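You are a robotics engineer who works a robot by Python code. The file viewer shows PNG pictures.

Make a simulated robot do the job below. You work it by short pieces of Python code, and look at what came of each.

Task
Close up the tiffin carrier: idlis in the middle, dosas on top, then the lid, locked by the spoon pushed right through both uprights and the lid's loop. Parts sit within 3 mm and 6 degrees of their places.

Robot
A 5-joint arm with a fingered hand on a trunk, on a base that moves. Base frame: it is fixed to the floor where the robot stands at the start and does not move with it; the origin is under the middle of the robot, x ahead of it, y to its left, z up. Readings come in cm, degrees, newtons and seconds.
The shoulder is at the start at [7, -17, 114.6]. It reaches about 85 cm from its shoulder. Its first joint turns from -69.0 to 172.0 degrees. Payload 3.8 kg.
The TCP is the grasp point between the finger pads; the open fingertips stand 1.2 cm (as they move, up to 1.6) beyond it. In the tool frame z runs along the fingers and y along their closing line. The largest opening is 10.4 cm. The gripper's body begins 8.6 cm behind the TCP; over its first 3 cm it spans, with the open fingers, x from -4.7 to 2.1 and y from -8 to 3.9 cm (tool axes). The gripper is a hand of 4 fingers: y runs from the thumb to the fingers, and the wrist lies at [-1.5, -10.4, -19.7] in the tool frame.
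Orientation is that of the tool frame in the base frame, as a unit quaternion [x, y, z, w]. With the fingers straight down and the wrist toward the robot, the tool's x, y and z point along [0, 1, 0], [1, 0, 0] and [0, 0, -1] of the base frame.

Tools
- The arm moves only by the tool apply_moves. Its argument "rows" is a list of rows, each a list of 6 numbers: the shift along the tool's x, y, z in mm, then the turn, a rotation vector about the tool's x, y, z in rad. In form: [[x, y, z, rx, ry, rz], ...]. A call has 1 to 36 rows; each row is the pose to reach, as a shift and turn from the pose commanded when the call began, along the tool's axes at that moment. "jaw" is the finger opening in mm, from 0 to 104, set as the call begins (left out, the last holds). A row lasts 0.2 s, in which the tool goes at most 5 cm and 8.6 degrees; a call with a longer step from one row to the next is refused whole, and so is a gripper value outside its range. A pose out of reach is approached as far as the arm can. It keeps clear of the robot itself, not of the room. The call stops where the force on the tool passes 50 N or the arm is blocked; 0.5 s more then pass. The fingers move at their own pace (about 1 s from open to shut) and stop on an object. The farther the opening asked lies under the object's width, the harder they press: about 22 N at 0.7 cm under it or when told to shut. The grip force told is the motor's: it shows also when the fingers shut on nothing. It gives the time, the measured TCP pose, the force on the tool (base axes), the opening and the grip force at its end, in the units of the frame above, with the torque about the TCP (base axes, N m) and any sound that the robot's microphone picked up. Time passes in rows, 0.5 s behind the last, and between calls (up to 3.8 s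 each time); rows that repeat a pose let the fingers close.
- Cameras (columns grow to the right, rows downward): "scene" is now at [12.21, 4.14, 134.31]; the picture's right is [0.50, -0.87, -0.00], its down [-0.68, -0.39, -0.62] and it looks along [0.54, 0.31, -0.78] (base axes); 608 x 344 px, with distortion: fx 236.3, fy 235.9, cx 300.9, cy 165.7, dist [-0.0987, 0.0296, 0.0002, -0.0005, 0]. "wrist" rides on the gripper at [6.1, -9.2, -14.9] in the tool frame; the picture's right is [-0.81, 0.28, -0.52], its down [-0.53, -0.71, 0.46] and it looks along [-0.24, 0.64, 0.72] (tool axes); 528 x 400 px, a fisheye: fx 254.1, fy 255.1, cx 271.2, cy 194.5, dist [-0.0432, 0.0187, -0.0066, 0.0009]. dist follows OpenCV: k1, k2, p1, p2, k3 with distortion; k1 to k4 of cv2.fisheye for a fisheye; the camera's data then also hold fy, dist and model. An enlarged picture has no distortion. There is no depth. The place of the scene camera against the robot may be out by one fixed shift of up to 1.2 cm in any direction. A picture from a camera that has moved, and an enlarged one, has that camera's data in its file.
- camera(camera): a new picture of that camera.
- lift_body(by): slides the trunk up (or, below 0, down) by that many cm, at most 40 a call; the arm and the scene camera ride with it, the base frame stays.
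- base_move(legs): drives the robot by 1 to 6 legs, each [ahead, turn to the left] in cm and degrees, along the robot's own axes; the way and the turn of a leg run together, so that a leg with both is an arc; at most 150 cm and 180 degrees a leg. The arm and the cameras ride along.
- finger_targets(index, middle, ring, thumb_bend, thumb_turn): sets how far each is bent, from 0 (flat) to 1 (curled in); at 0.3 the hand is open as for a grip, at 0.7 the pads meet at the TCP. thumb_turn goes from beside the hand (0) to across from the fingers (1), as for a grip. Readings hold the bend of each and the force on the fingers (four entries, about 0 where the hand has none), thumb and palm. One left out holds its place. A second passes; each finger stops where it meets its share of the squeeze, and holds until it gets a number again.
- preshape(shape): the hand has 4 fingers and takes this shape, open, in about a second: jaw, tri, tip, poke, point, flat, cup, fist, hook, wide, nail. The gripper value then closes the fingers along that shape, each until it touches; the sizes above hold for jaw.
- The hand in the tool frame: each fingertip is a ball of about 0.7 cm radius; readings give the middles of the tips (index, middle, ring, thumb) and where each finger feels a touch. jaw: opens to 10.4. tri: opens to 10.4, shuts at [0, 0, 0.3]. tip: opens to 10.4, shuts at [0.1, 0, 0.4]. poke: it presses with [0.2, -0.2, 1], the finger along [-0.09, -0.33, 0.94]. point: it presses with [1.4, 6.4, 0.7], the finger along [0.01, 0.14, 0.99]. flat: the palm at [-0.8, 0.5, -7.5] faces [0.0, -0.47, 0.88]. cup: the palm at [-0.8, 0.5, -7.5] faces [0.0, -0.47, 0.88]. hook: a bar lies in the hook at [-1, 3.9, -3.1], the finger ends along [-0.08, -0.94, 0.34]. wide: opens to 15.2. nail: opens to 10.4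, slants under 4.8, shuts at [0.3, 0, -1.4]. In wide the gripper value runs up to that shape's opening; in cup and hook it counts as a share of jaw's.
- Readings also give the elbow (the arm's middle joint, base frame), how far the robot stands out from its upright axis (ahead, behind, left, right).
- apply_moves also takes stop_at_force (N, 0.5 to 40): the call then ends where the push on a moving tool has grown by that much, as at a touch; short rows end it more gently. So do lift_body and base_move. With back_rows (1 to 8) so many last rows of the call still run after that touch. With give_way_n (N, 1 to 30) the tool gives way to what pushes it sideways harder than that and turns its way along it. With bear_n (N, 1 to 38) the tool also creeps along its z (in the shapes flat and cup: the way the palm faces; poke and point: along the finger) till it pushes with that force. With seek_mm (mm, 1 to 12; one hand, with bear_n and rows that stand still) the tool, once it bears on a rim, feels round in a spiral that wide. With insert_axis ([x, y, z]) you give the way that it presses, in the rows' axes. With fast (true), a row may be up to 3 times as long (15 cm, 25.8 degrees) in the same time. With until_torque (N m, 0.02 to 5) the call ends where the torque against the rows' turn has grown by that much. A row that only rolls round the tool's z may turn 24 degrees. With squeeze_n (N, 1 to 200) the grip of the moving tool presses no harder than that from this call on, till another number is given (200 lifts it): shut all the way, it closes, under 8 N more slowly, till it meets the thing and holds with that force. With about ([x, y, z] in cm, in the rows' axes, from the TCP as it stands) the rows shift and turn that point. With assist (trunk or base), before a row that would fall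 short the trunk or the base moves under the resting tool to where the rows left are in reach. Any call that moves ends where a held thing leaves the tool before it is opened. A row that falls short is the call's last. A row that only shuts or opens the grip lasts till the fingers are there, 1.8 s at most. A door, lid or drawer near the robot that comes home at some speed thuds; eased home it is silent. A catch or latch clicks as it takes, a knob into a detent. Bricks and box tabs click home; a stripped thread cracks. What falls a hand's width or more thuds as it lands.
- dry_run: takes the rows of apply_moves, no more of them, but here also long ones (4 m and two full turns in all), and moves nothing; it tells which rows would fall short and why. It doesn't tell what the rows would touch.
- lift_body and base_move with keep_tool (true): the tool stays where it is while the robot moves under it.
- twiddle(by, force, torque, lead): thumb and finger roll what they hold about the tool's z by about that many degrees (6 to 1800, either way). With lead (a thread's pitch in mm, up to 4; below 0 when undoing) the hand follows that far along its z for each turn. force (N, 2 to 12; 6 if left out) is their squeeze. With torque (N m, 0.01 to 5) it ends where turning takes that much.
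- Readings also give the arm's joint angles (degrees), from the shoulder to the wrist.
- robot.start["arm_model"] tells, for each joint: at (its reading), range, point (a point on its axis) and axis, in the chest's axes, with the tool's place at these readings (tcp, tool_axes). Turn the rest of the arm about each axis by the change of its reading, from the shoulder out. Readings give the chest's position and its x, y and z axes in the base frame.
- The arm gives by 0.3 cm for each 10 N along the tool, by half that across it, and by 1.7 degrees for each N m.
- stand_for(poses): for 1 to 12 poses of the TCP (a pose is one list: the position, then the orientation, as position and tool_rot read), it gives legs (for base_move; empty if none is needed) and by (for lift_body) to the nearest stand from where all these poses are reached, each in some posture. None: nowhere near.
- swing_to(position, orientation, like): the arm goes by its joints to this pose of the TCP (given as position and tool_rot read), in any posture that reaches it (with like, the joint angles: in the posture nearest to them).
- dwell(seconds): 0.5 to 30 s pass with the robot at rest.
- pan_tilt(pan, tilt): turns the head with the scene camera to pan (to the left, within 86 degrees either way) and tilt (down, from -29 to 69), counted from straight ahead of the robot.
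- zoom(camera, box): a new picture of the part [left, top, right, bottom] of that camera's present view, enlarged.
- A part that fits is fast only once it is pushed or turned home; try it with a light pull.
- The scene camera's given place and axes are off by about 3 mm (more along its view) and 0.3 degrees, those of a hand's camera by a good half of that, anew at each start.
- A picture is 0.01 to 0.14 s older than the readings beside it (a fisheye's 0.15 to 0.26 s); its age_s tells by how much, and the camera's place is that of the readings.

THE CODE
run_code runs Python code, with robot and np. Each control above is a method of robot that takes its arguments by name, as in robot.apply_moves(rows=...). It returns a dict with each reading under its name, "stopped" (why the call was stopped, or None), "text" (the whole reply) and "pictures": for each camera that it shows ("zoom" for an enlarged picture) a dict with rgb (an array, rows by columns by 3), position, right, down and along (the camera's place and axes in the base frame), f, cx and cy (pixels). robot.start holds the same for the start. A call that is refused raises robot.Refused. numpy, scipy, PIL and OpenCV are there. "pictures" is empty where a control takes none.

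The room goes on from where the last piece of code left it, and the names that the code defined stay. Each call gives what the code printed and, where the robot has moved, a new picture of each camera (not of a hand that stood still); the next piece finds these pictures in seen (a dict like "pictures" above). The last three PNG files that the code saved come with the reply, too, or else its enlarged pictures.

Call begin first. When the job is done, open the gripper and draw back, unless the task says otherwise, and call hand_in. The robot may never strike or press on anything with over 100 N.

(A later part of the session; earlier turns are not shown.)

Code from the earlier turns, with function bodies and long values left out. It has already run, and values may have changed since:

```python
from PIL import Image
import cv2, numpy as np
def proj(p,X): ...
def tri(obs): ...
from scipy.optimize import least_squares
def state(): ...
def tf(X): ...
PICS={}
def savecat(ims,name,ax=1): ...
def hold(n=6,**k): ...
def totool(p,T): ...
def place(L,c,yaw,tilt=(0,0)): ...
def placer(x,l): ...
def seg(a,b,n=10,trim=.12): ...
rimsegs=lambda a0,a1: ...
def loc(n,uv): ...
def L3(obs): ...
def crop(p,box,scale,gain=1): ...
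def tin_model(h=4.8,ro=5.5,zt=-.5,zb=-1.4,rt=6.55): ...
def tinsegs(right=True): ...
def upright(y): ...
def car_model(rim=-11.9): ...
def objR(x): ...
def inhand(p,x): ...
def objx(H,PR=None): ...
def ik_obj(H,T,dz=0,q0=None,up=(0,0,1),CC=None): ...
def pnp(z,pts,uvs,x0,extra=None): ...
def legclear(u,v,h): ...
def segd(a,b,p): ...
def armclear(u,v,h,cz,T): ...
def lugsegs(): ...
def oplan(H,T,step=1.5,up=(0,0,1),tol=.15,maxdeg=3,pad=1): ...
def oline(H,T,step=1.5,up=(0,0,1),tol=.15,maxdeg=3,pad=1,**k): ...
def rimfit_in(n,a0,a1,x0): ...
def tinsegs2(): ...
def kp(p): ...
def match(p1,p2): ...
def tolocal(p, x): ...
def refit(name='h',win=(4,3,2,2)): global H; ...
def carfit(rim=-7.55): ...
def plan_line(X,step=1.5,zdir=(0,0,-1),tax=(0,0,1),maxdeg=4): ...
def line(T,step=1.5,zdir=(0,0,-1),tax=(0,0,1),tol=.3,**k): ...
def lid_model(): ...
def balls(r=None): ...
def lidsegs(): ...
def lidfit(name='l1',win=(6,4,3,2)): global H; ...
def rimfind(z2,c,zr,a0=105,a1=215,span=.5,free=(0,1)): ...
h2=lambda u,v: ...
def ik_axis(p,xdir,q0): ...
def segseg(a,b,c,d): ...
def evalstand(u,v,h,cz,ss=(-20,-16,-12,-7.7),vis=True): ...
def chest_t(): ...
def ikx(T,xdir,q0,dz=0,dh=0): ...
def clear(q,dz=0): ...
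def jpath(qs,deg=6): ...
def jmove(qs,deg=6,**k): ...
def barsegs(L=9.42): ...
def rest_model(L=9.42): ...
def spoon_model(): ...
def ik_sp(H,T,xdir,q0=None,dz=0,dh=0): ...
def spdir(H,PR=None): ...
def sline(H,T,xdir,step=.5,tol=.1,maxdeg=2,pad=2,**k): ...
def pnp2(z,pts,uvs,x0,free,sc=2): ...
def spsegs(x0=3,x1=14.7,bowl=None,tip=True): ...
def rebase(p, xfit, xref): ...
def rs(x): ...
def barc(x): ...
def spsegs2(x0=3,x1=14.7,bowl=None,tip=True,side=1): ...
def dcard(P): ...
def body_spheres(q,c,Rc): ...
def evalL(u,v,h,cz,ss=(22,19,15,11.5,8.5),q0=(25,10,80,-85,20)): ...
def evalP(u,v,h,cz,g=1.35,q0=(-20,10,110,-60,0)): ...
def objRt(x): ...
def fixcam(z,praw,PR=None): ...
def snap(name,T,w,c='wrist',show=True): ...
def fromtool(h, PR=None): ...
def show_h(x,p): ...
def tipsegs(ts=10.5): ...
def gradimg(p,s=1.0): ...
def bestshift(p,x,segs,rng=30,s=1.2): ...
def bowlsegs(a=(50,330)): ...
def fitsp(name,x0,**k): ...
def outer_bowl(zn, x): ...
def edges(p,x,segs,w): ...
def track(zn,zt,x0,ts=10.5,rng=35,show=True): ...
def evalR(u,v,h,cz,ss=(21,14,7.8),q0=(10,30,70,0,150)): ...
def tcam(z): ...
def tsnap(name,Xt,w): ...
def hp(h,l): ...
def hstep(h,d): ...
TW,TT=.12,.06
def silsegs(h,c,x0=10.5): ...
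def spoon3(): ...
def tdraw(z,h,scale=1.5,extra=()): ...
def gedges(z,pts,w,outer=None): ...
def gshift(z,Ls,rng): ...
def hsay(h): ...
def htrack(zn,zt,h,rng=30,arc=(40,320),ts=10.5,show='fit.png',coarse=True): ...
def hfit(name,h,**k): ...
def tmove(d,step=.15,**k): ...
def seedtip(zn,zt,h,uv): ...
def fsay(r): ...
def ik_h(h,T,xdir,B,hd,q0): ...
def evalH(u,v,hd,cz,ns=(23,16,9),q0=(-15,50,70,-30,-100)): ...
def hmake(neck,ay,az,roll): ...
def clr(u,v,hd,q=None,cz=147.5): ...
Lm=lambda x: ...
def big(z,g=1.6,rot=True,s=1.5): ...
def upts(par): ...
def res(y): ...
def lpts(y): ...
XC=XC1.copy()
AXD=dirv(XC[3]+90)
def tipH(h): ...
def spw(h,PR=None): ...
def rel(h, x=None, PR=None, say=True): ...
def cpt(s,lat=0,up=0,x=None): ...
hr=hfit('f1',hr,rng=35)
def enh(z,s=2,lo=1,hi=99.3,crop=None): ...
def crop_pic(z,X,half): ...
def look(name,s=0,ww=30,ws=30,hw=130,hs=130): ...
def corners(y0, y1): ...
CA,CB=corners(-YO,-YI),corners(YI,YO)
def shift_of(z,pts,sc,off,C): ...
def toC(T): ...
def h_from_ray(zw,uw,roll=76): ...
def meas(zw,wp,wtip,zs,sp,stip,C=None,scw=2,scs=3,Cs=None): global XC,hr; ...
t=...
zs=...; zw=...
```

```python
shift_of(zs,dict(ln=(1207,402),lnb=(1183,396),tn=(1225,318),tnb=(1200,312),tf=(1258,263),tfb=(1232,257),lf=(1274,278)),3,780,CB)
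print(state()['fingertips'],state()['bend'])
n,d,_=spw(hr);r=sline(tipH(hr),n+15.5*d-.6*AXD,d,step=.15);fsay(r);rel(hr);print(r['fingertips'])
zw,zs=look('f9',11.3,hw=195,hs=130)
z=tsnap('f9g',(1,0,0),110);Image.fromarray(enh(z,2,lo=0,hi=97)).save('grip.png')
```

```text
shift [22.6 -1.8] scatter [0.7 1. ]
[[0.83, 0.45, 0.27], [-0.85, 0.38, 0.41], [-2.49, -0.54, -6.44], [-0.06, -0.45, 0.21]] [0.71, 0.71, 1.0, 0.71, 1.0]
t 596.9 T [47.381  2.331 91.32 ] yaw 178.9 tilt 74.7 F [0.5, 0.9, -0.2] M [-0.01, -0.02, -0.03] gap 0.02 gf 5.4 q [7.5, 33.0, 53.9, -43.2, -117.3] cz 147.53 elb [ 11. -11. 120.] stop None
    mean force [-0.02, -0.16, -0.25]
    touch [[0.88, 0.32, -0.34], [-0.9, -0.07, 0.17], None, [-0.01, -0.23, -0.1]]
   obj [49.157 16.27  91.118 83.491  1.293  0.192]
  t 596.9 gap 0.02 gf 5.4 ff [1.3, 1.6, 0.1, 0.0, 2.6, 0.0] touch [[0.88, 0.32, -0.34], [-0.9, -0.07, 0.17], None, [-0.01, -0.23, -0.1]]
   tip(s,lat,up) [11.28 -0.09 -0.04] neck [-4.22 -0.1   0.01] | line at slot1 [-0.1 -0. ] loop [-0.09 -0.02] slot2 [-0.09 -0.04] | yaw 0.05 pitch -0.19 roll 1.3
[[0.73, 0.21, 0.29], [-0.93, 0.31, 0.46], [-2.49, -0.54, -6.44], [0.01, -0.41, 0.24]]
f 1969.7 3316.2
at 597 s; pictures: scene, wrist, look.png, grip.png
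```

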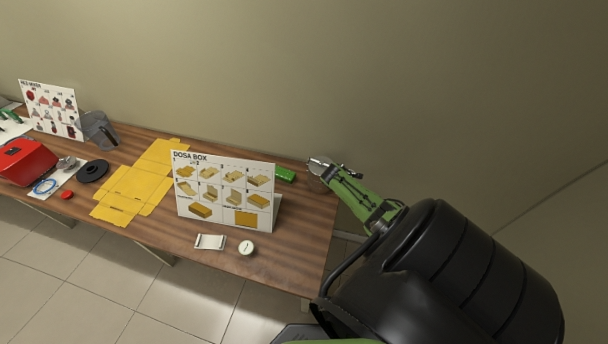

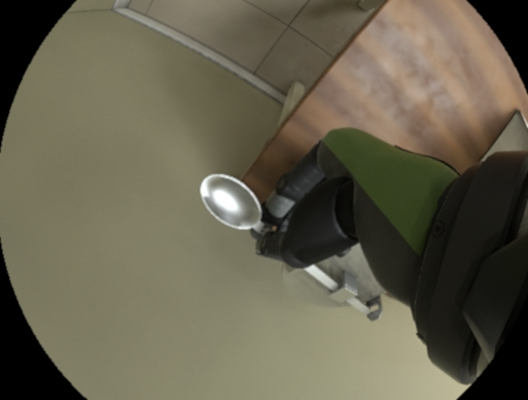

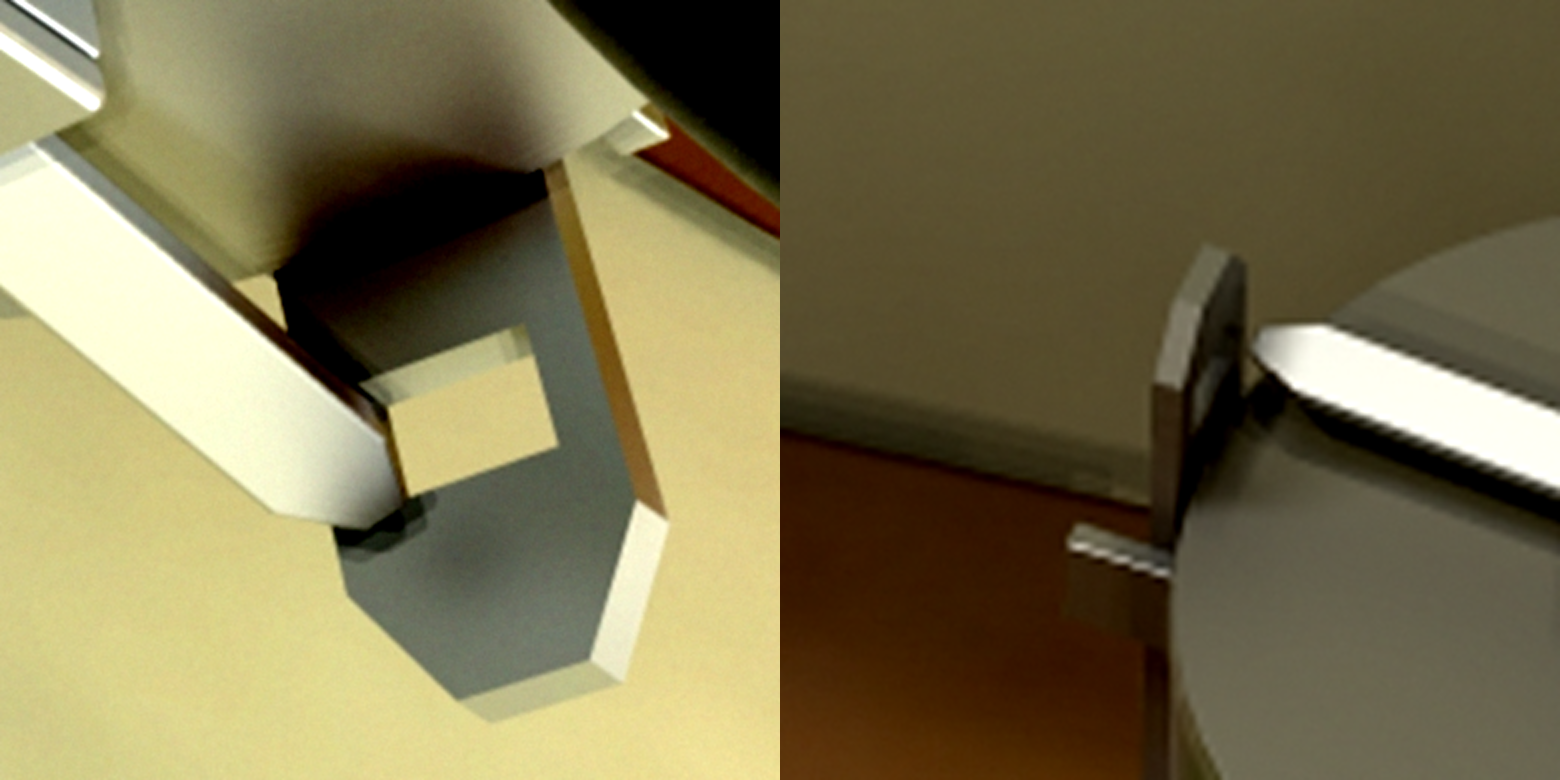

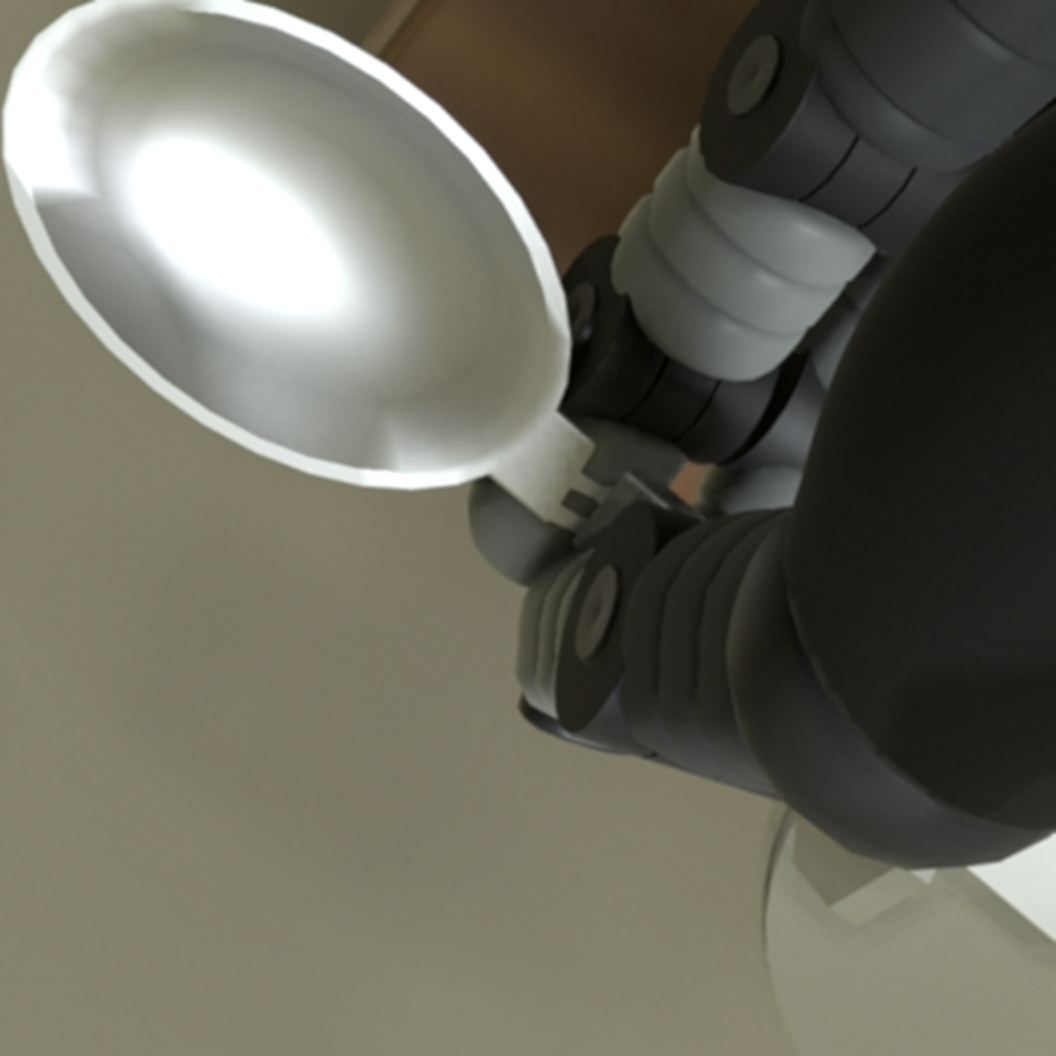

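```python
r=hold(6,jaw=8,squeeze_n=3)
zw,zs=look('f10',11.3,hw=195,hs=130)
z=tsnap('f10g',(2,0,0),130);Image.fromarray(enh(z,2,lo=0,hi=97)).save('grip.png')
```

```text
t 598.8 T [47.375  2.339 91.32 ] yaw 178.9 tilt 74.7 F [0.4, -0.1, -0.4] M [-0.01, -0.02, -0.01] gap 0.95 gf 0.1 q [7.5, 33.0, 54.0, -43.2, -117.3] cz 147.53 elb [ 11. -11. 120.] stop None
    mean force [-0.1, 0.19, -0.11]
   ff [0.0, 0.0, 0.0, 0.0, 0.0, 0.0] tips [[0.85, 1.1, 0.39], [-0.85, 1.1, 0.39], [-2.51, -0.71, -5.46], [-0.01, -1.18, 0.24]]
f 1969.7 3316.2
at 599 s; pictures: scene, wrist, look.png, grip.png
```

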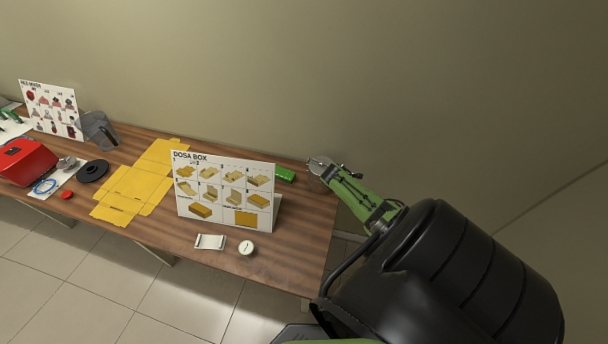

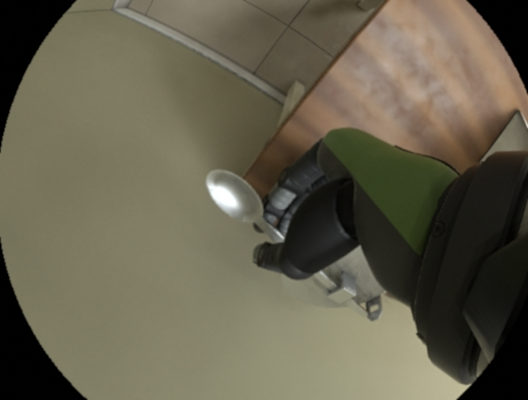

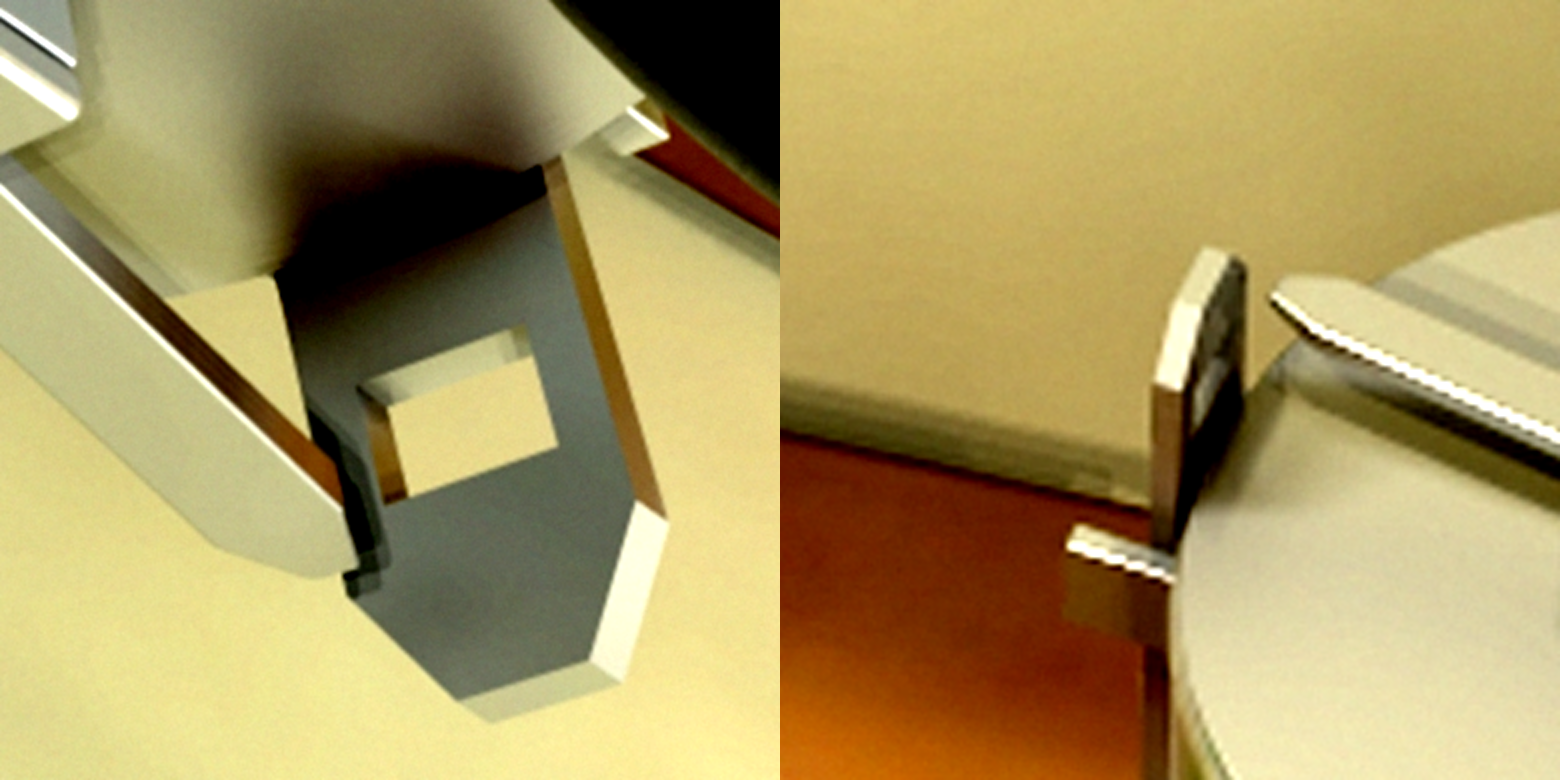

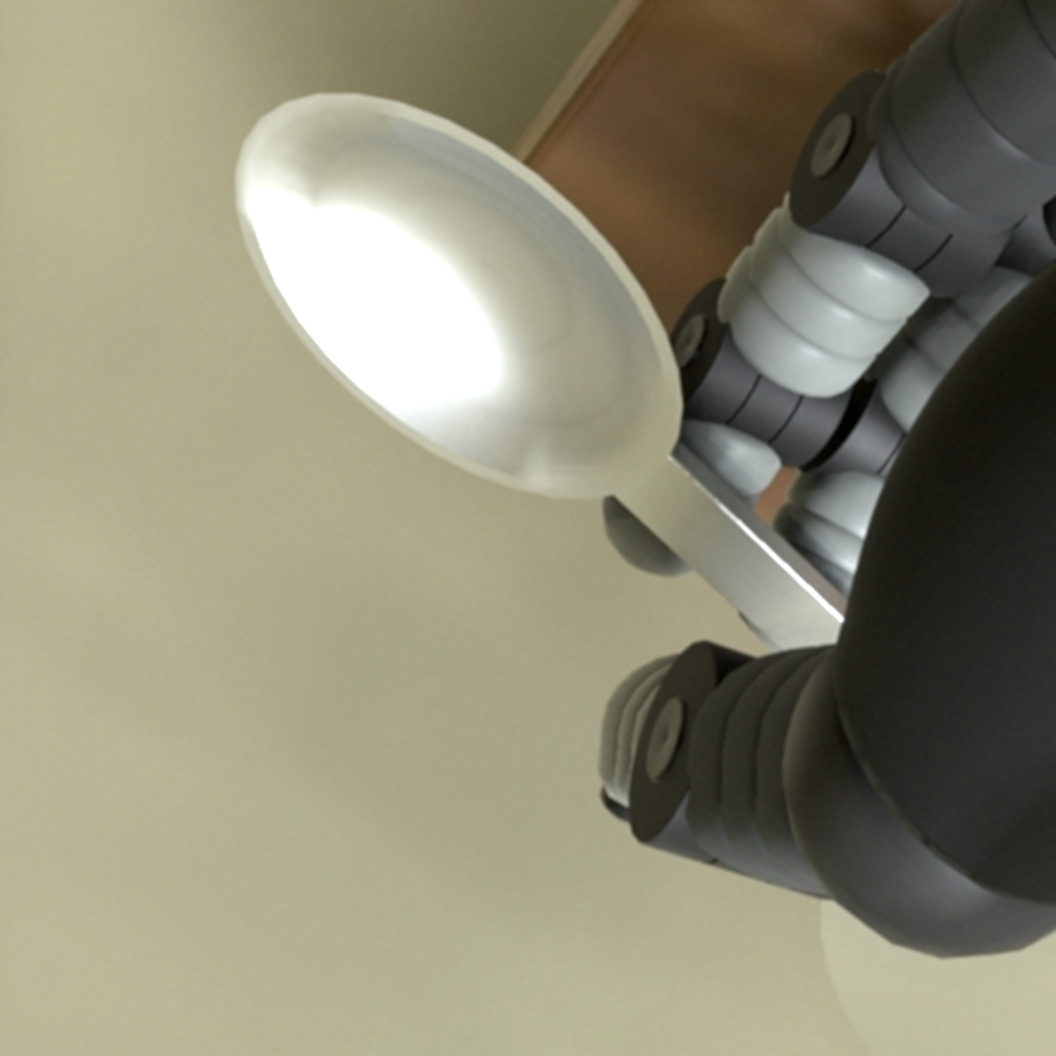

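```python
zw2=snap('f10L',cpt(6),50,show=False);zs2=snap('f10Ls',cpt(7),40,c='scene',show=False)
a_=crop_pic(zw2,cpt(6.3),195);b_=crop_pic(zs2,cpt(7.5),170);PICS['f10Lw']=a_;PICS['f10Lsc']=b_
Image.fromarray(enh(zw2,2,lo=15)).save('L1.png');Image.fromarray(enh(zs2,2.5,lo=2)).save('L2.png')
```

```text
at 599 s; pictures: L1.png, L2.png
```

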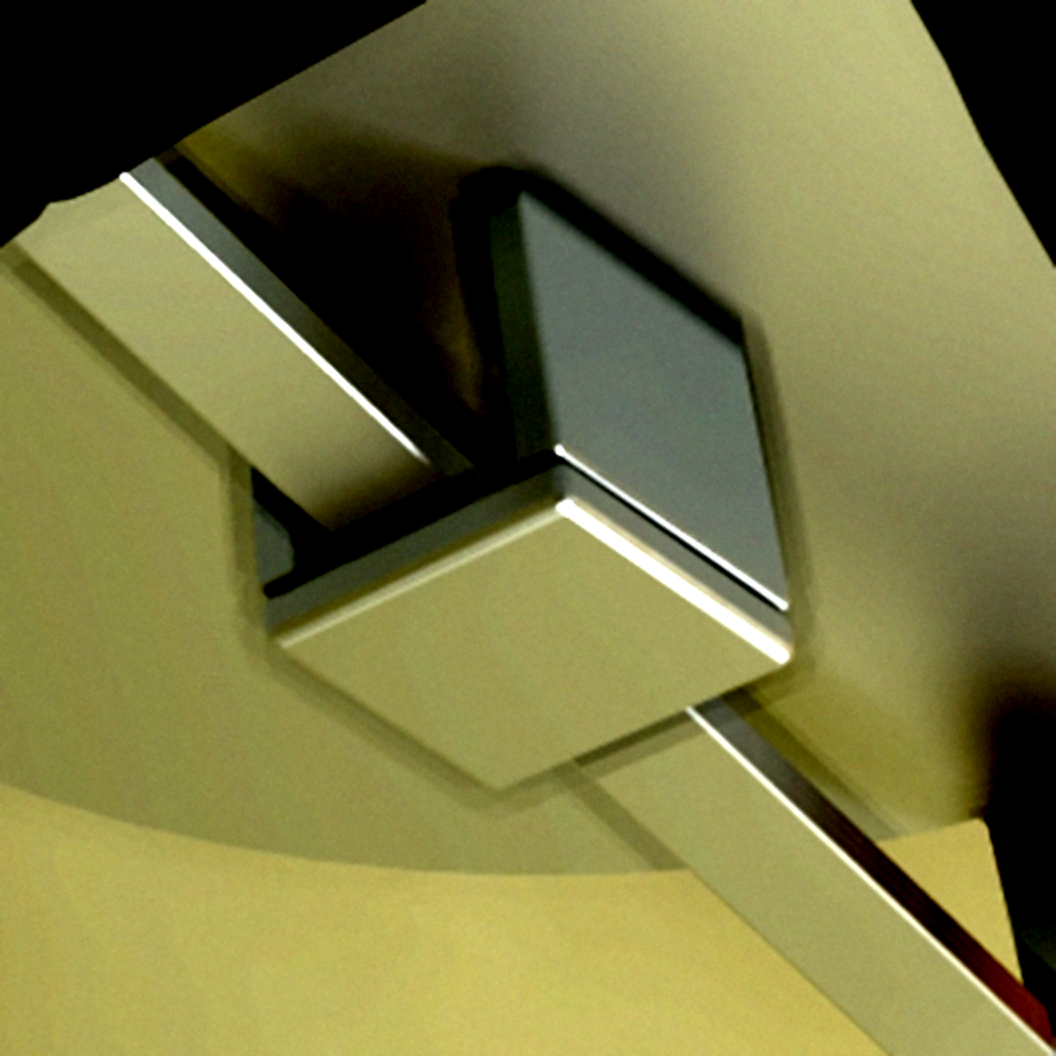

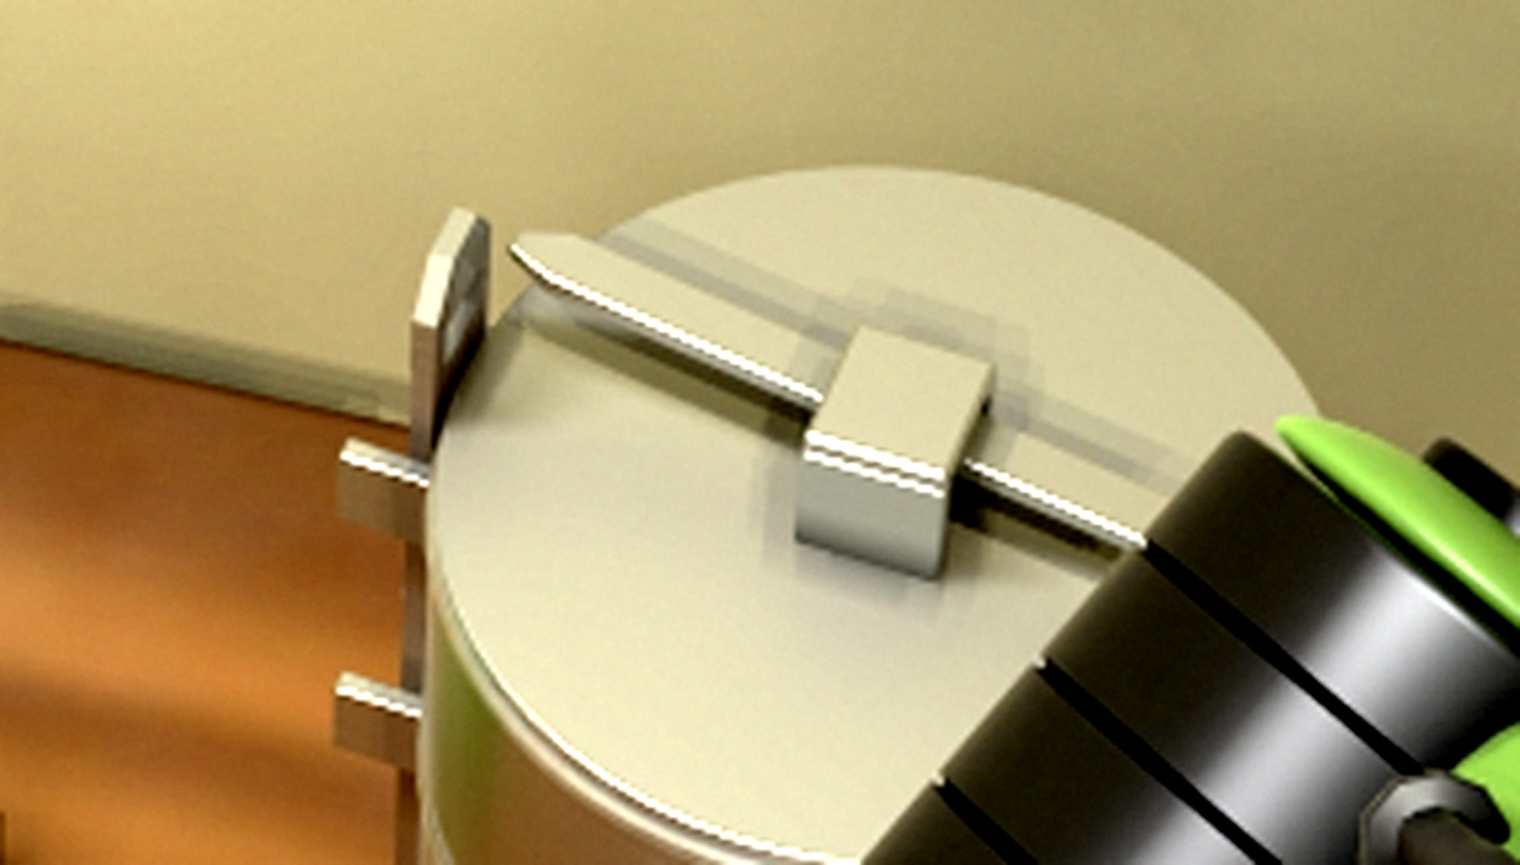

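```python
def tipC(zw,wp,wtip,zs,sp,stip,C=None,scw=2,scs=3):
    C=C or CB;uw=(np.array(wtip,float)-(scw-1)/2)/scw;us=(np.array(stip,float)-[780,0]-(scs-1)/2)/scs
    a=shift_of(zw,wp,scw,0,C);b=shift_of(zs,sp,scs,780,C)
    X,res=tri([(zw,uw-a),(zs,us-b)]);t=toC(tf(X))-[0,0,TT];print('tip (s,lat,up)',t.round(2),res);return t,uw
def bowlfit(zn,zw,uw,h,rng=40,arc=(40,320),show='fit.png'):
    cn_,ct=tcam(zn),tcam(zw);B=bowlsegs(arc)[0];sb=gshift(cn_,[hp(h,B)],rng) if rng else 0;ub=proj(cn_,hp(h,B[::4]))+sb
    rt=lambda g:proj(ct,hp(g,[15.5,0,TT]))-uw
    h=hstep(h,least_squares(lambda d:np.r_[(proj(cn_,hp(hstep(h,d),B[::4]))-ub).ravel()*.3,rt(hstep(h,d)),d/np.array([.3,.3,.3,1,3,3])],np.zeros(6)).x)
    for it in range(5):
        ok,E,n=gedges(cn_,hp(h,B),10 if it<2 else 5,outer=hp(h,[-2.35,0,.15]))
        s=least_squares(lambda d:np.r_[((proj(cn_,hp(hstep(h,d),B[ok]))-E[ok])*n[ok]).sum(1),rt(hstep(h,d))*2],np.zeros(6),loss='cauchy',f_scale=.8);h=hstep(h,s.x)
    print('mad %.2f'%np.median(abs(s.fun)),sb,end='');hsay(h)
    if show: savecat([tdraw(zn,h)],show)
    return h
t,uw=tipC(zw,dict(ln=(637,498),lnb=(668,518),tn=(590,658),tnb=(623,682),tf=(460,700),tfb=(494,723),lf=(349,595),bn=(524,323),un=(558,446)),(332,572),
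  zs,dict(ln=(1181,391),lnb=(1156,385),tn=(1199,307),tnb=(1174,301),tf=(1232,253),tfb=(1206,247),lf=(1248,266)),(1277,288))
h1=bowlfit(PICS['f10g'],zw,uw,hmake((1.4,.3,-.3),-5,11,75));h1=bowlfit(PICS['f10g'],zw,uw,h1,rng=8)
rel(h1,PR=zw['tool'])
```

```text
shift [18.7  2.7] scatter [1.8 2.7]
  shift [22.9 -2.5] scatter [0.6 0.9]
tip (s,lat,up) [11.21  0.75  0.73] [array([ 1.8, -2.5]), array([ 0.4, -1.2])]
mad 0.18 [  5. -20.] neck [ 1.39  0.73 -0.29] at x=0 [ 0.    0.55 -0.07] tip [-13.8   -1.22   2.1 ] angle y -7.26 z 8.88 roll 75.7
mad 0.22 [0. 0.] neck [ 1.39  0.72 -0.31] at x=0 [ 0.    0.54 -0.09] tip [-13.79  -1.23   2.1 ] angle y -7.22 z 8.93 roll 75.8
   tip(s,lat,up) [11.2   0.54  0.85] neck [-4.2  -0.62 -0.46] | line at slot1 [-0.31 -0.1 ] loop [0.08 0.33] slot2 [0.58 0.88] | yaw 4.33 pitch 4.84 roll 2.0
at 599 s; pictures: fit.png
```

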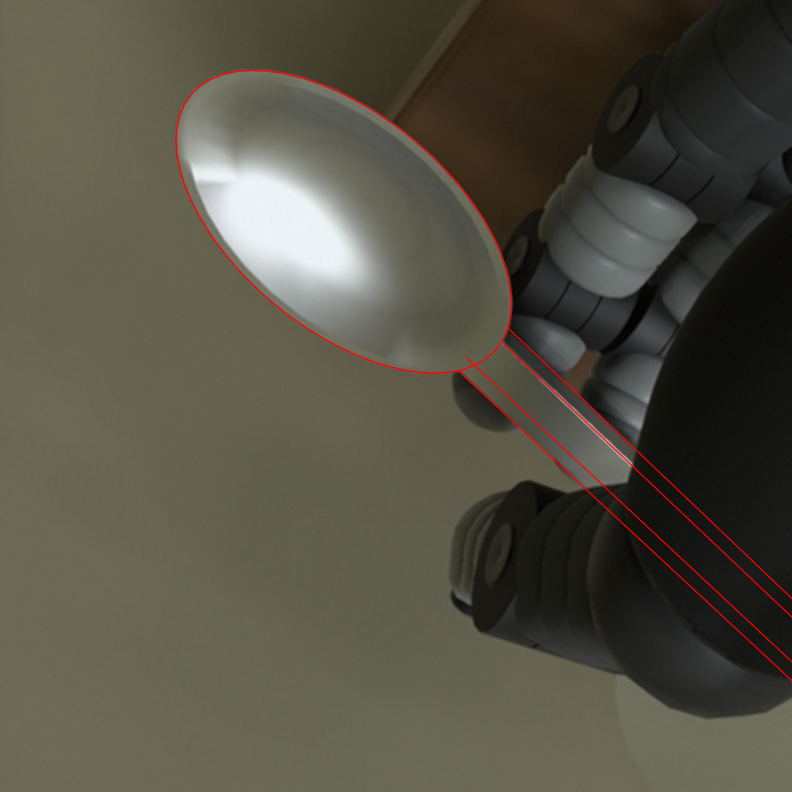

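```python
HB=hmake((0,.1,.25),-1.0,5.0,76)       # a point between the pads, with the nominal spoon attitude
n,d,_=spw(h1,zw['tool']);NECK=n.copy();DSP=d.copy()
print('pads now',toC(objx(HB)[:3]).round(2),'neck',toC(n).round(2))
r=hold(5,jaw=32);print(r.get('touch'))
r=sline(HB,n+1.3*d+[0,0,-.3],AXD,step=.25,stop_at_force=1.8);fsay(r)
bc=n-2.35*d
r=sline(HB,bc+[0,0,-.2],AXD,step=.4,stop_at_force=1.8);fsay(r)
print('pads now',toC(objx(HB)[:3]).round(2),'bowl',toC(bc).round(2))
zw,zs=look('f11',11.3,hw=195,hs=130)
z=tsnap('f11g',(0,0,0),130);Image.fromarray(enh(z,2,lo=0,hi=97)).save('grip.png')
```

```text
pads now [-2.74 -0.08  0.  ] neck [-4.2  -0.62 -0.46]
t 600.4 T [47.375  2.339 91.32 ] yaw 178.9 tilt 74.7 F [0.1, 0.1, 0.2] M [0.01, 0.01, -0.02] gap 3.3 gf 0.1 q [7.5, 33.0, 54.0, -43.2, -117.3] cz 147.53 elb [ 11. -11. 120.] stop None
    mean force [0.2, -0.12, 0.02]
   ff [0.0, 0.0, 0.0, 0.1, 0.0, 0.0] tips [[0.8, 2.32, 0.34], [-0.87, 2.28, 0.39], [-2.51, -0.71, -5.46], [-0.07, -2.42, 0.2]]
None
t 601.8 T [47.024  2.173 90.77 ] yaw 176.8 tilt 73.8 F [-0.4, 0.1, 0.1] M [0.02, -0.02, 0.0] gap 3.29 gf 0.1 q [7.7, 32.5, 53.3, -43.4, -116.5] cz 147.53 elb [ 11. -11. 120.] stop None
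    mean force [0.16, -0.01, -0.11]
   obj [47.236  2.169 90.604 83.519  2.241 -0.095]
  t 601.8 gap 3.29 gf 0.1 ff [0.1, 0.1, 0.0, 0.0, 0.0, 0.1] touch None
t 604.4 T [46.192 -1.196 90.47 ] yaw 177.0 tilt 75.2 F [0.0, 0.3, -0.2] M [0.0, -0.02, 0.02] gap 3.29 gf 0.0 q [1.1, 34.6, 57.8, -42.1, -112.4] cz 147.53 elb [ 10. -15. 120.] stop None
    mean force [0.06, 0.12, -0.11]
   obj [46.408 -1.2   90.31  83.507  0.815 -0.112]
  t 604.4 gap 3.29 gf 0.0 ff [0.0, 0.0, 0.0, 0.1, 0.0, 0.1] touch None
pads now [-6.39 -0.85 -0.85] bowl [-6.54 -0.8  -0.66]
f 1969.7 3316.2
at 604 s; pictures: scene, wrist, look.png, grip.png
```

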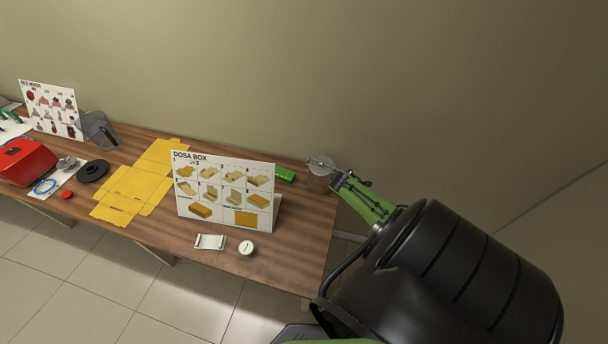

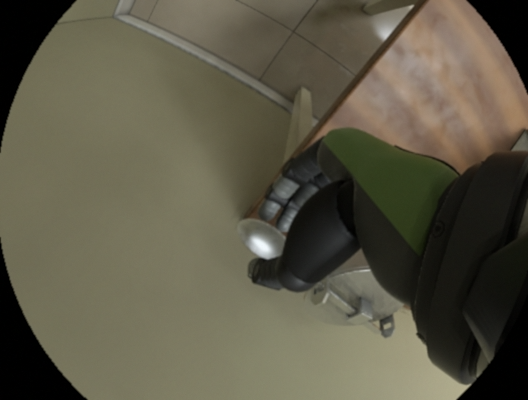

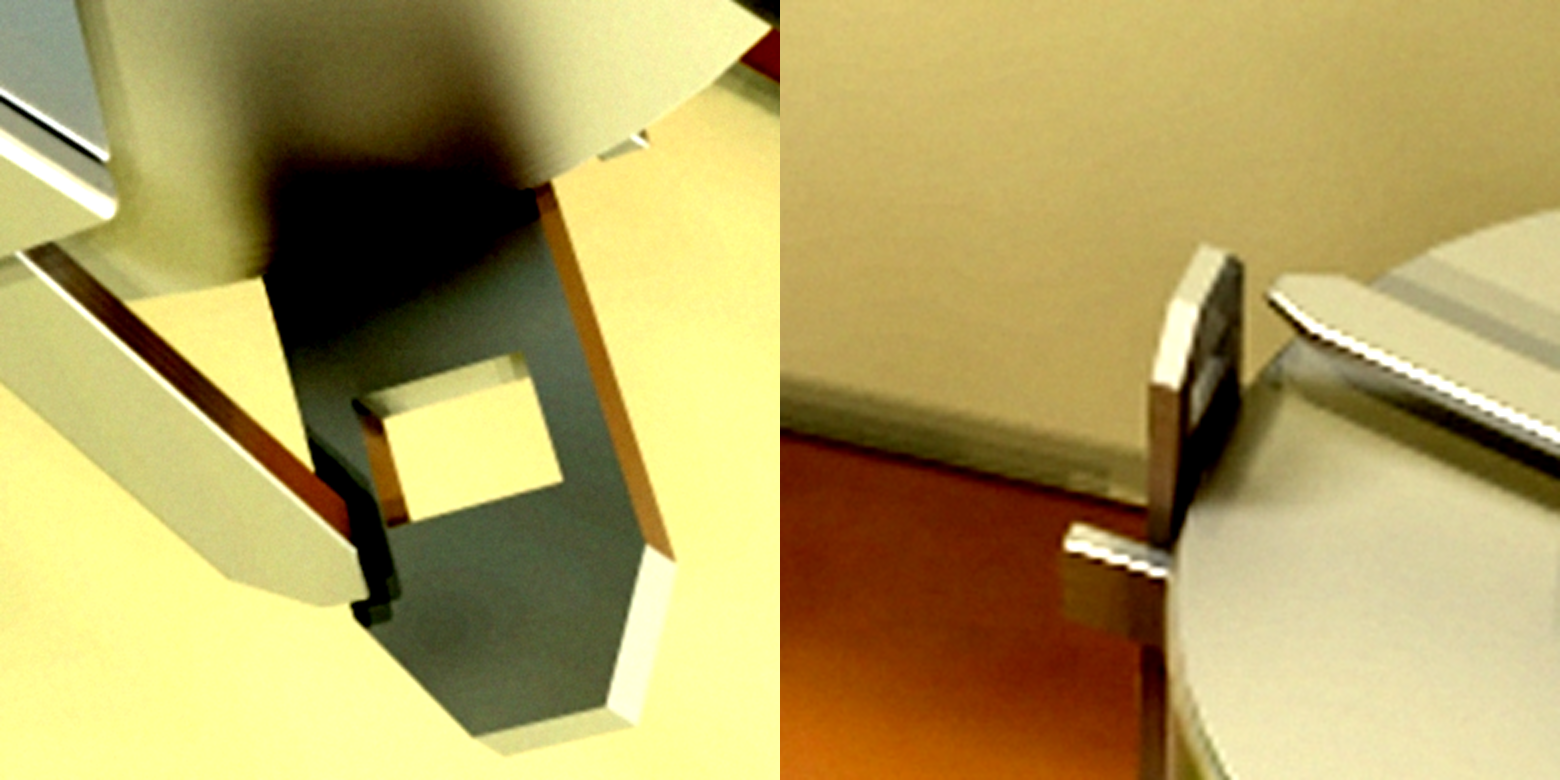

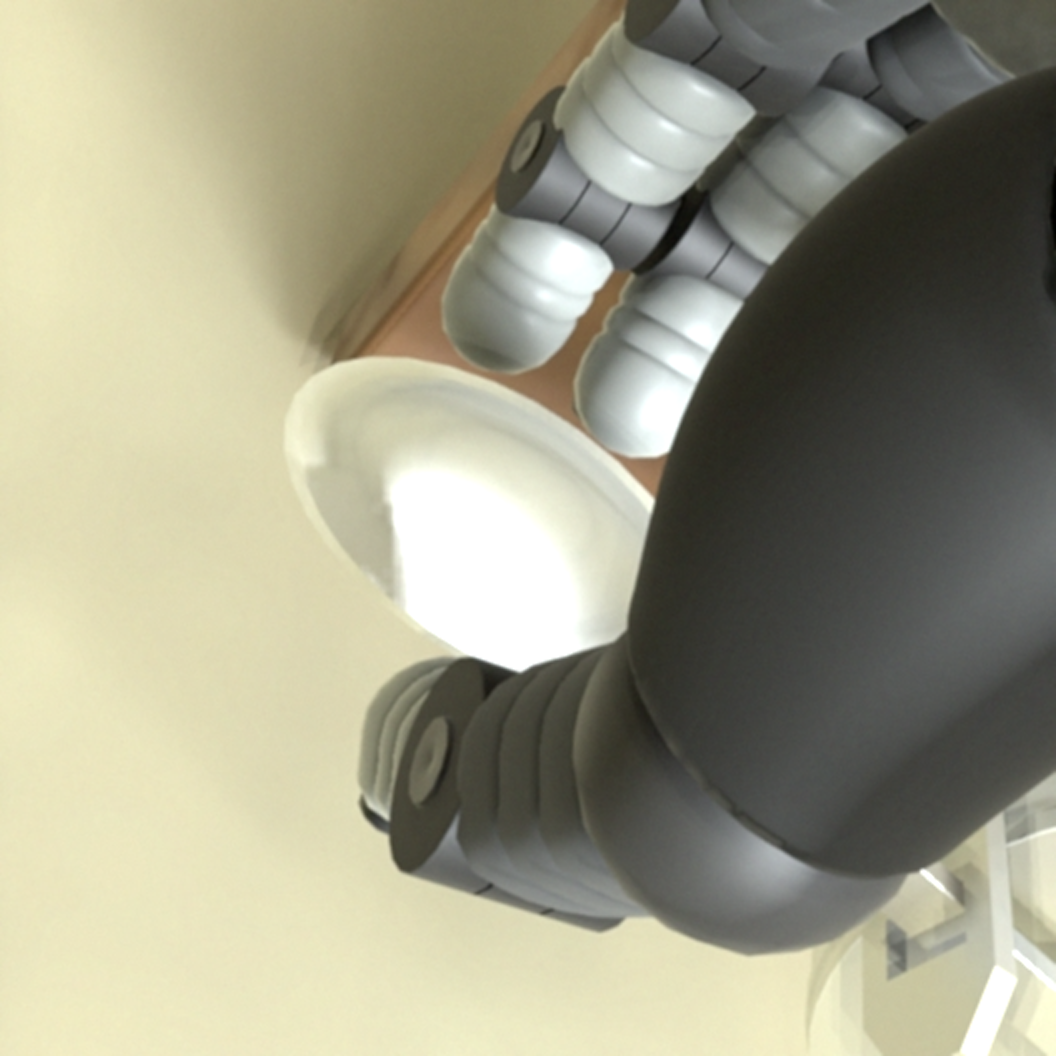

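```python
r=hold(4,jaw=18,squeeze_n=1.5);print(r.get('touch'))
r=hold(8,jaw=3,squeeze_n=1.5);fsay(r)
zw,zs=look('f12',11.3,hw=195,hs=130)
z=tsnap('f12g',(0,0,0),130);Image.fromarray(enh(z,1.5,lo=0,hi=99.5)).save('grip.png')
```

```text
t 606.0 T [46.2  -1.19 90.48] yaw 177.0 tilt 75.2 F [0.0, 0.6, -0.7] M [-0.01, 0.01, 0.0] gap 1.88 gf 0.0 q [1.1, 34.6, 57.8, -42.1, -112.4] cz 147.53 elb [ 10. -15. 120.] stop None
    mean force [0.04, -0.1, -0.06]
   ff [0.0, 0.0, 0.0, 0.0, 0.0, 0.1] tips [[0.74, 1.62, 0.43], [-0.9, 1.61, 0.46], [-2.51, -0.71, -5.46], [0.01, -1.73, 0.36]]
None
t 608.2 T [46.206 -1.198 90.49 ] yaw 176.7 tilt 75.1 F [-0.1, 0.7, -0.2] M [-0.02, 0.01, 0.02] gap 0.67 gf 1.7 q [1.1, 34.6, 57.9, -42.1, -112.4] cz 147.53 elb [ 10. -15. 120.] stop None
    mean force [-0.1, 0.01, 0.24]
    touch [[0.88, 0.41, 0.22], [-0.81, 0.26, 0.24], None, [-0.01, -0.51, 0.55]]
   ff [1.1, 0.2, 0.1, 0.0, 1.6, 0.0] tips [[0.81, 0.93, 0.43], [-0.9, 0.87, 0.44], [-2.49, -0.69, -5.79], [0.05, -1.12, 0.32]]
  t 608.2 gap 0.67 gf 1.7 ff [1.1, 0.2, 0.1, 0.0, 1.6, 0.0] touch [[0.88, 0.41, 0.22], [-0.81, 0.26, 0.24], None, [-0.01, -0.51, 0.55]]
f 1969.7 3316.2
at 608 s; pictures: scene, wrist, look.png, grip.png
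```

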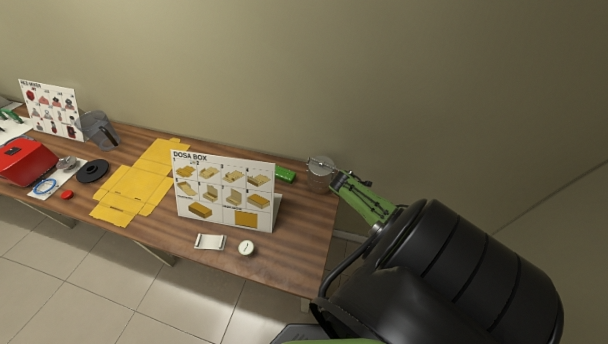

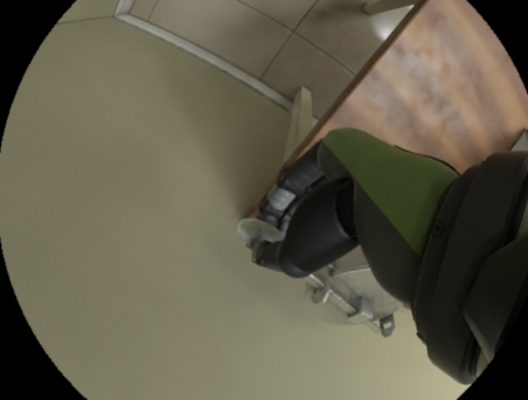

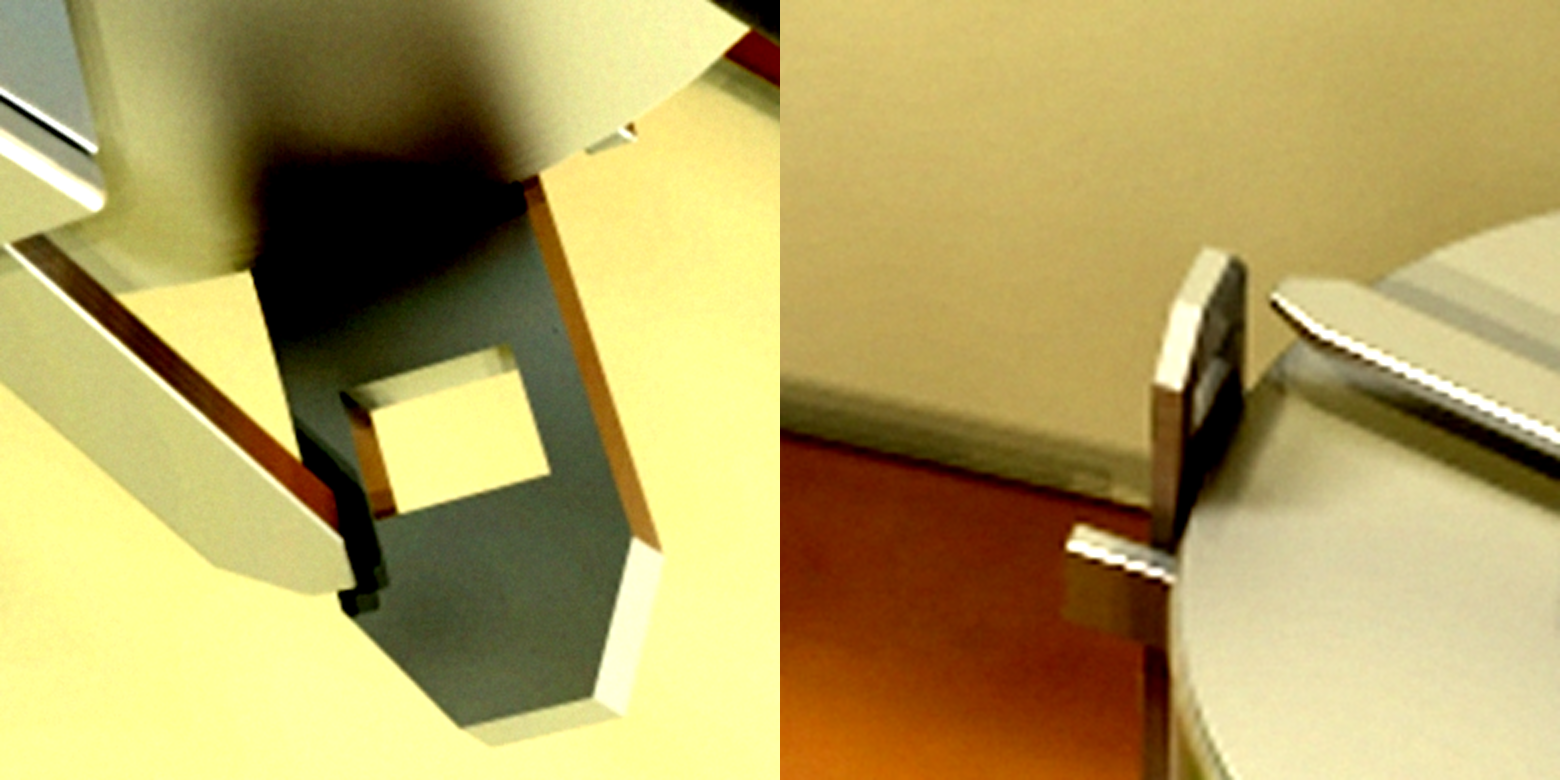

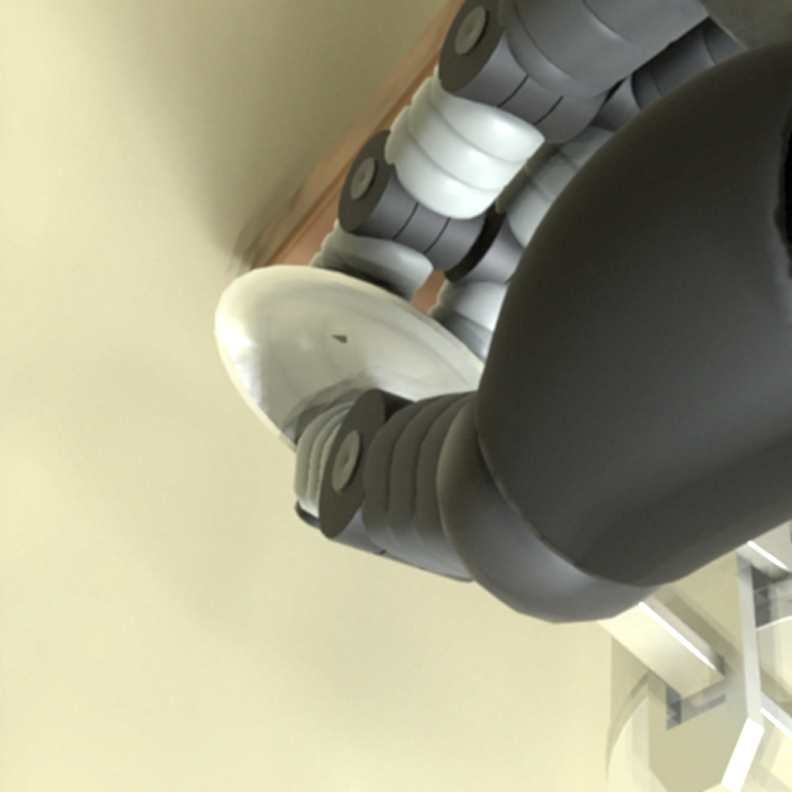

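```python
def cmove(ds=0,dl=0,du=0,step=.1,f=1.8,**k):
    T=objx(HB)[:3]+objRt(XC)@[dl,ds,du]
    r=sline(HB,T,spdir(HB),step=step,stop_at_force=f,**k);fsay(r);print('   pads',toC(objx(HB)[:3]).round(2));return r
r=cmove(-.15,.5,.45)
zw,zs=look('f13',11.3,hw=195,hs=130)
```

```text
t 610.2 T [46.683 -1.463 90.9  ] yaw 177.1 tilt 75.5 F [0.2, 0.6, 0.2] M [-0.01, 0.0, -0.01] gap 0.67 gf 1.3 q [1.4, 35.1, 57.5, -42.0, -112.4] cz 147.53 elb [ 10. -15. 120.] stop None
    mean force [-0.27, -0.34, -0.22]
    touch [[0.97, 0.46, 0.31], [-0.79, 0.34, 0.32], None, [0.0, -0.3, 0.38]]
   obj [46.9   -1.469 90.741 83.185  0.522 -0.024]
  t 610.2 gap 0.67 gf 1.3 ff [0.8, 0.7, 0.0, 0.0, 1.3, 0.0] touch [[0.97, 0.46, 0.31], [-0.79, 0.34, 0.32], None, [0.0, -0.3, 0.38]]
   pads [-6.6  -0.33 -0.42]
f 1969.7 3316.2
at 610 s; pictures: scene, wrist, look.png
```

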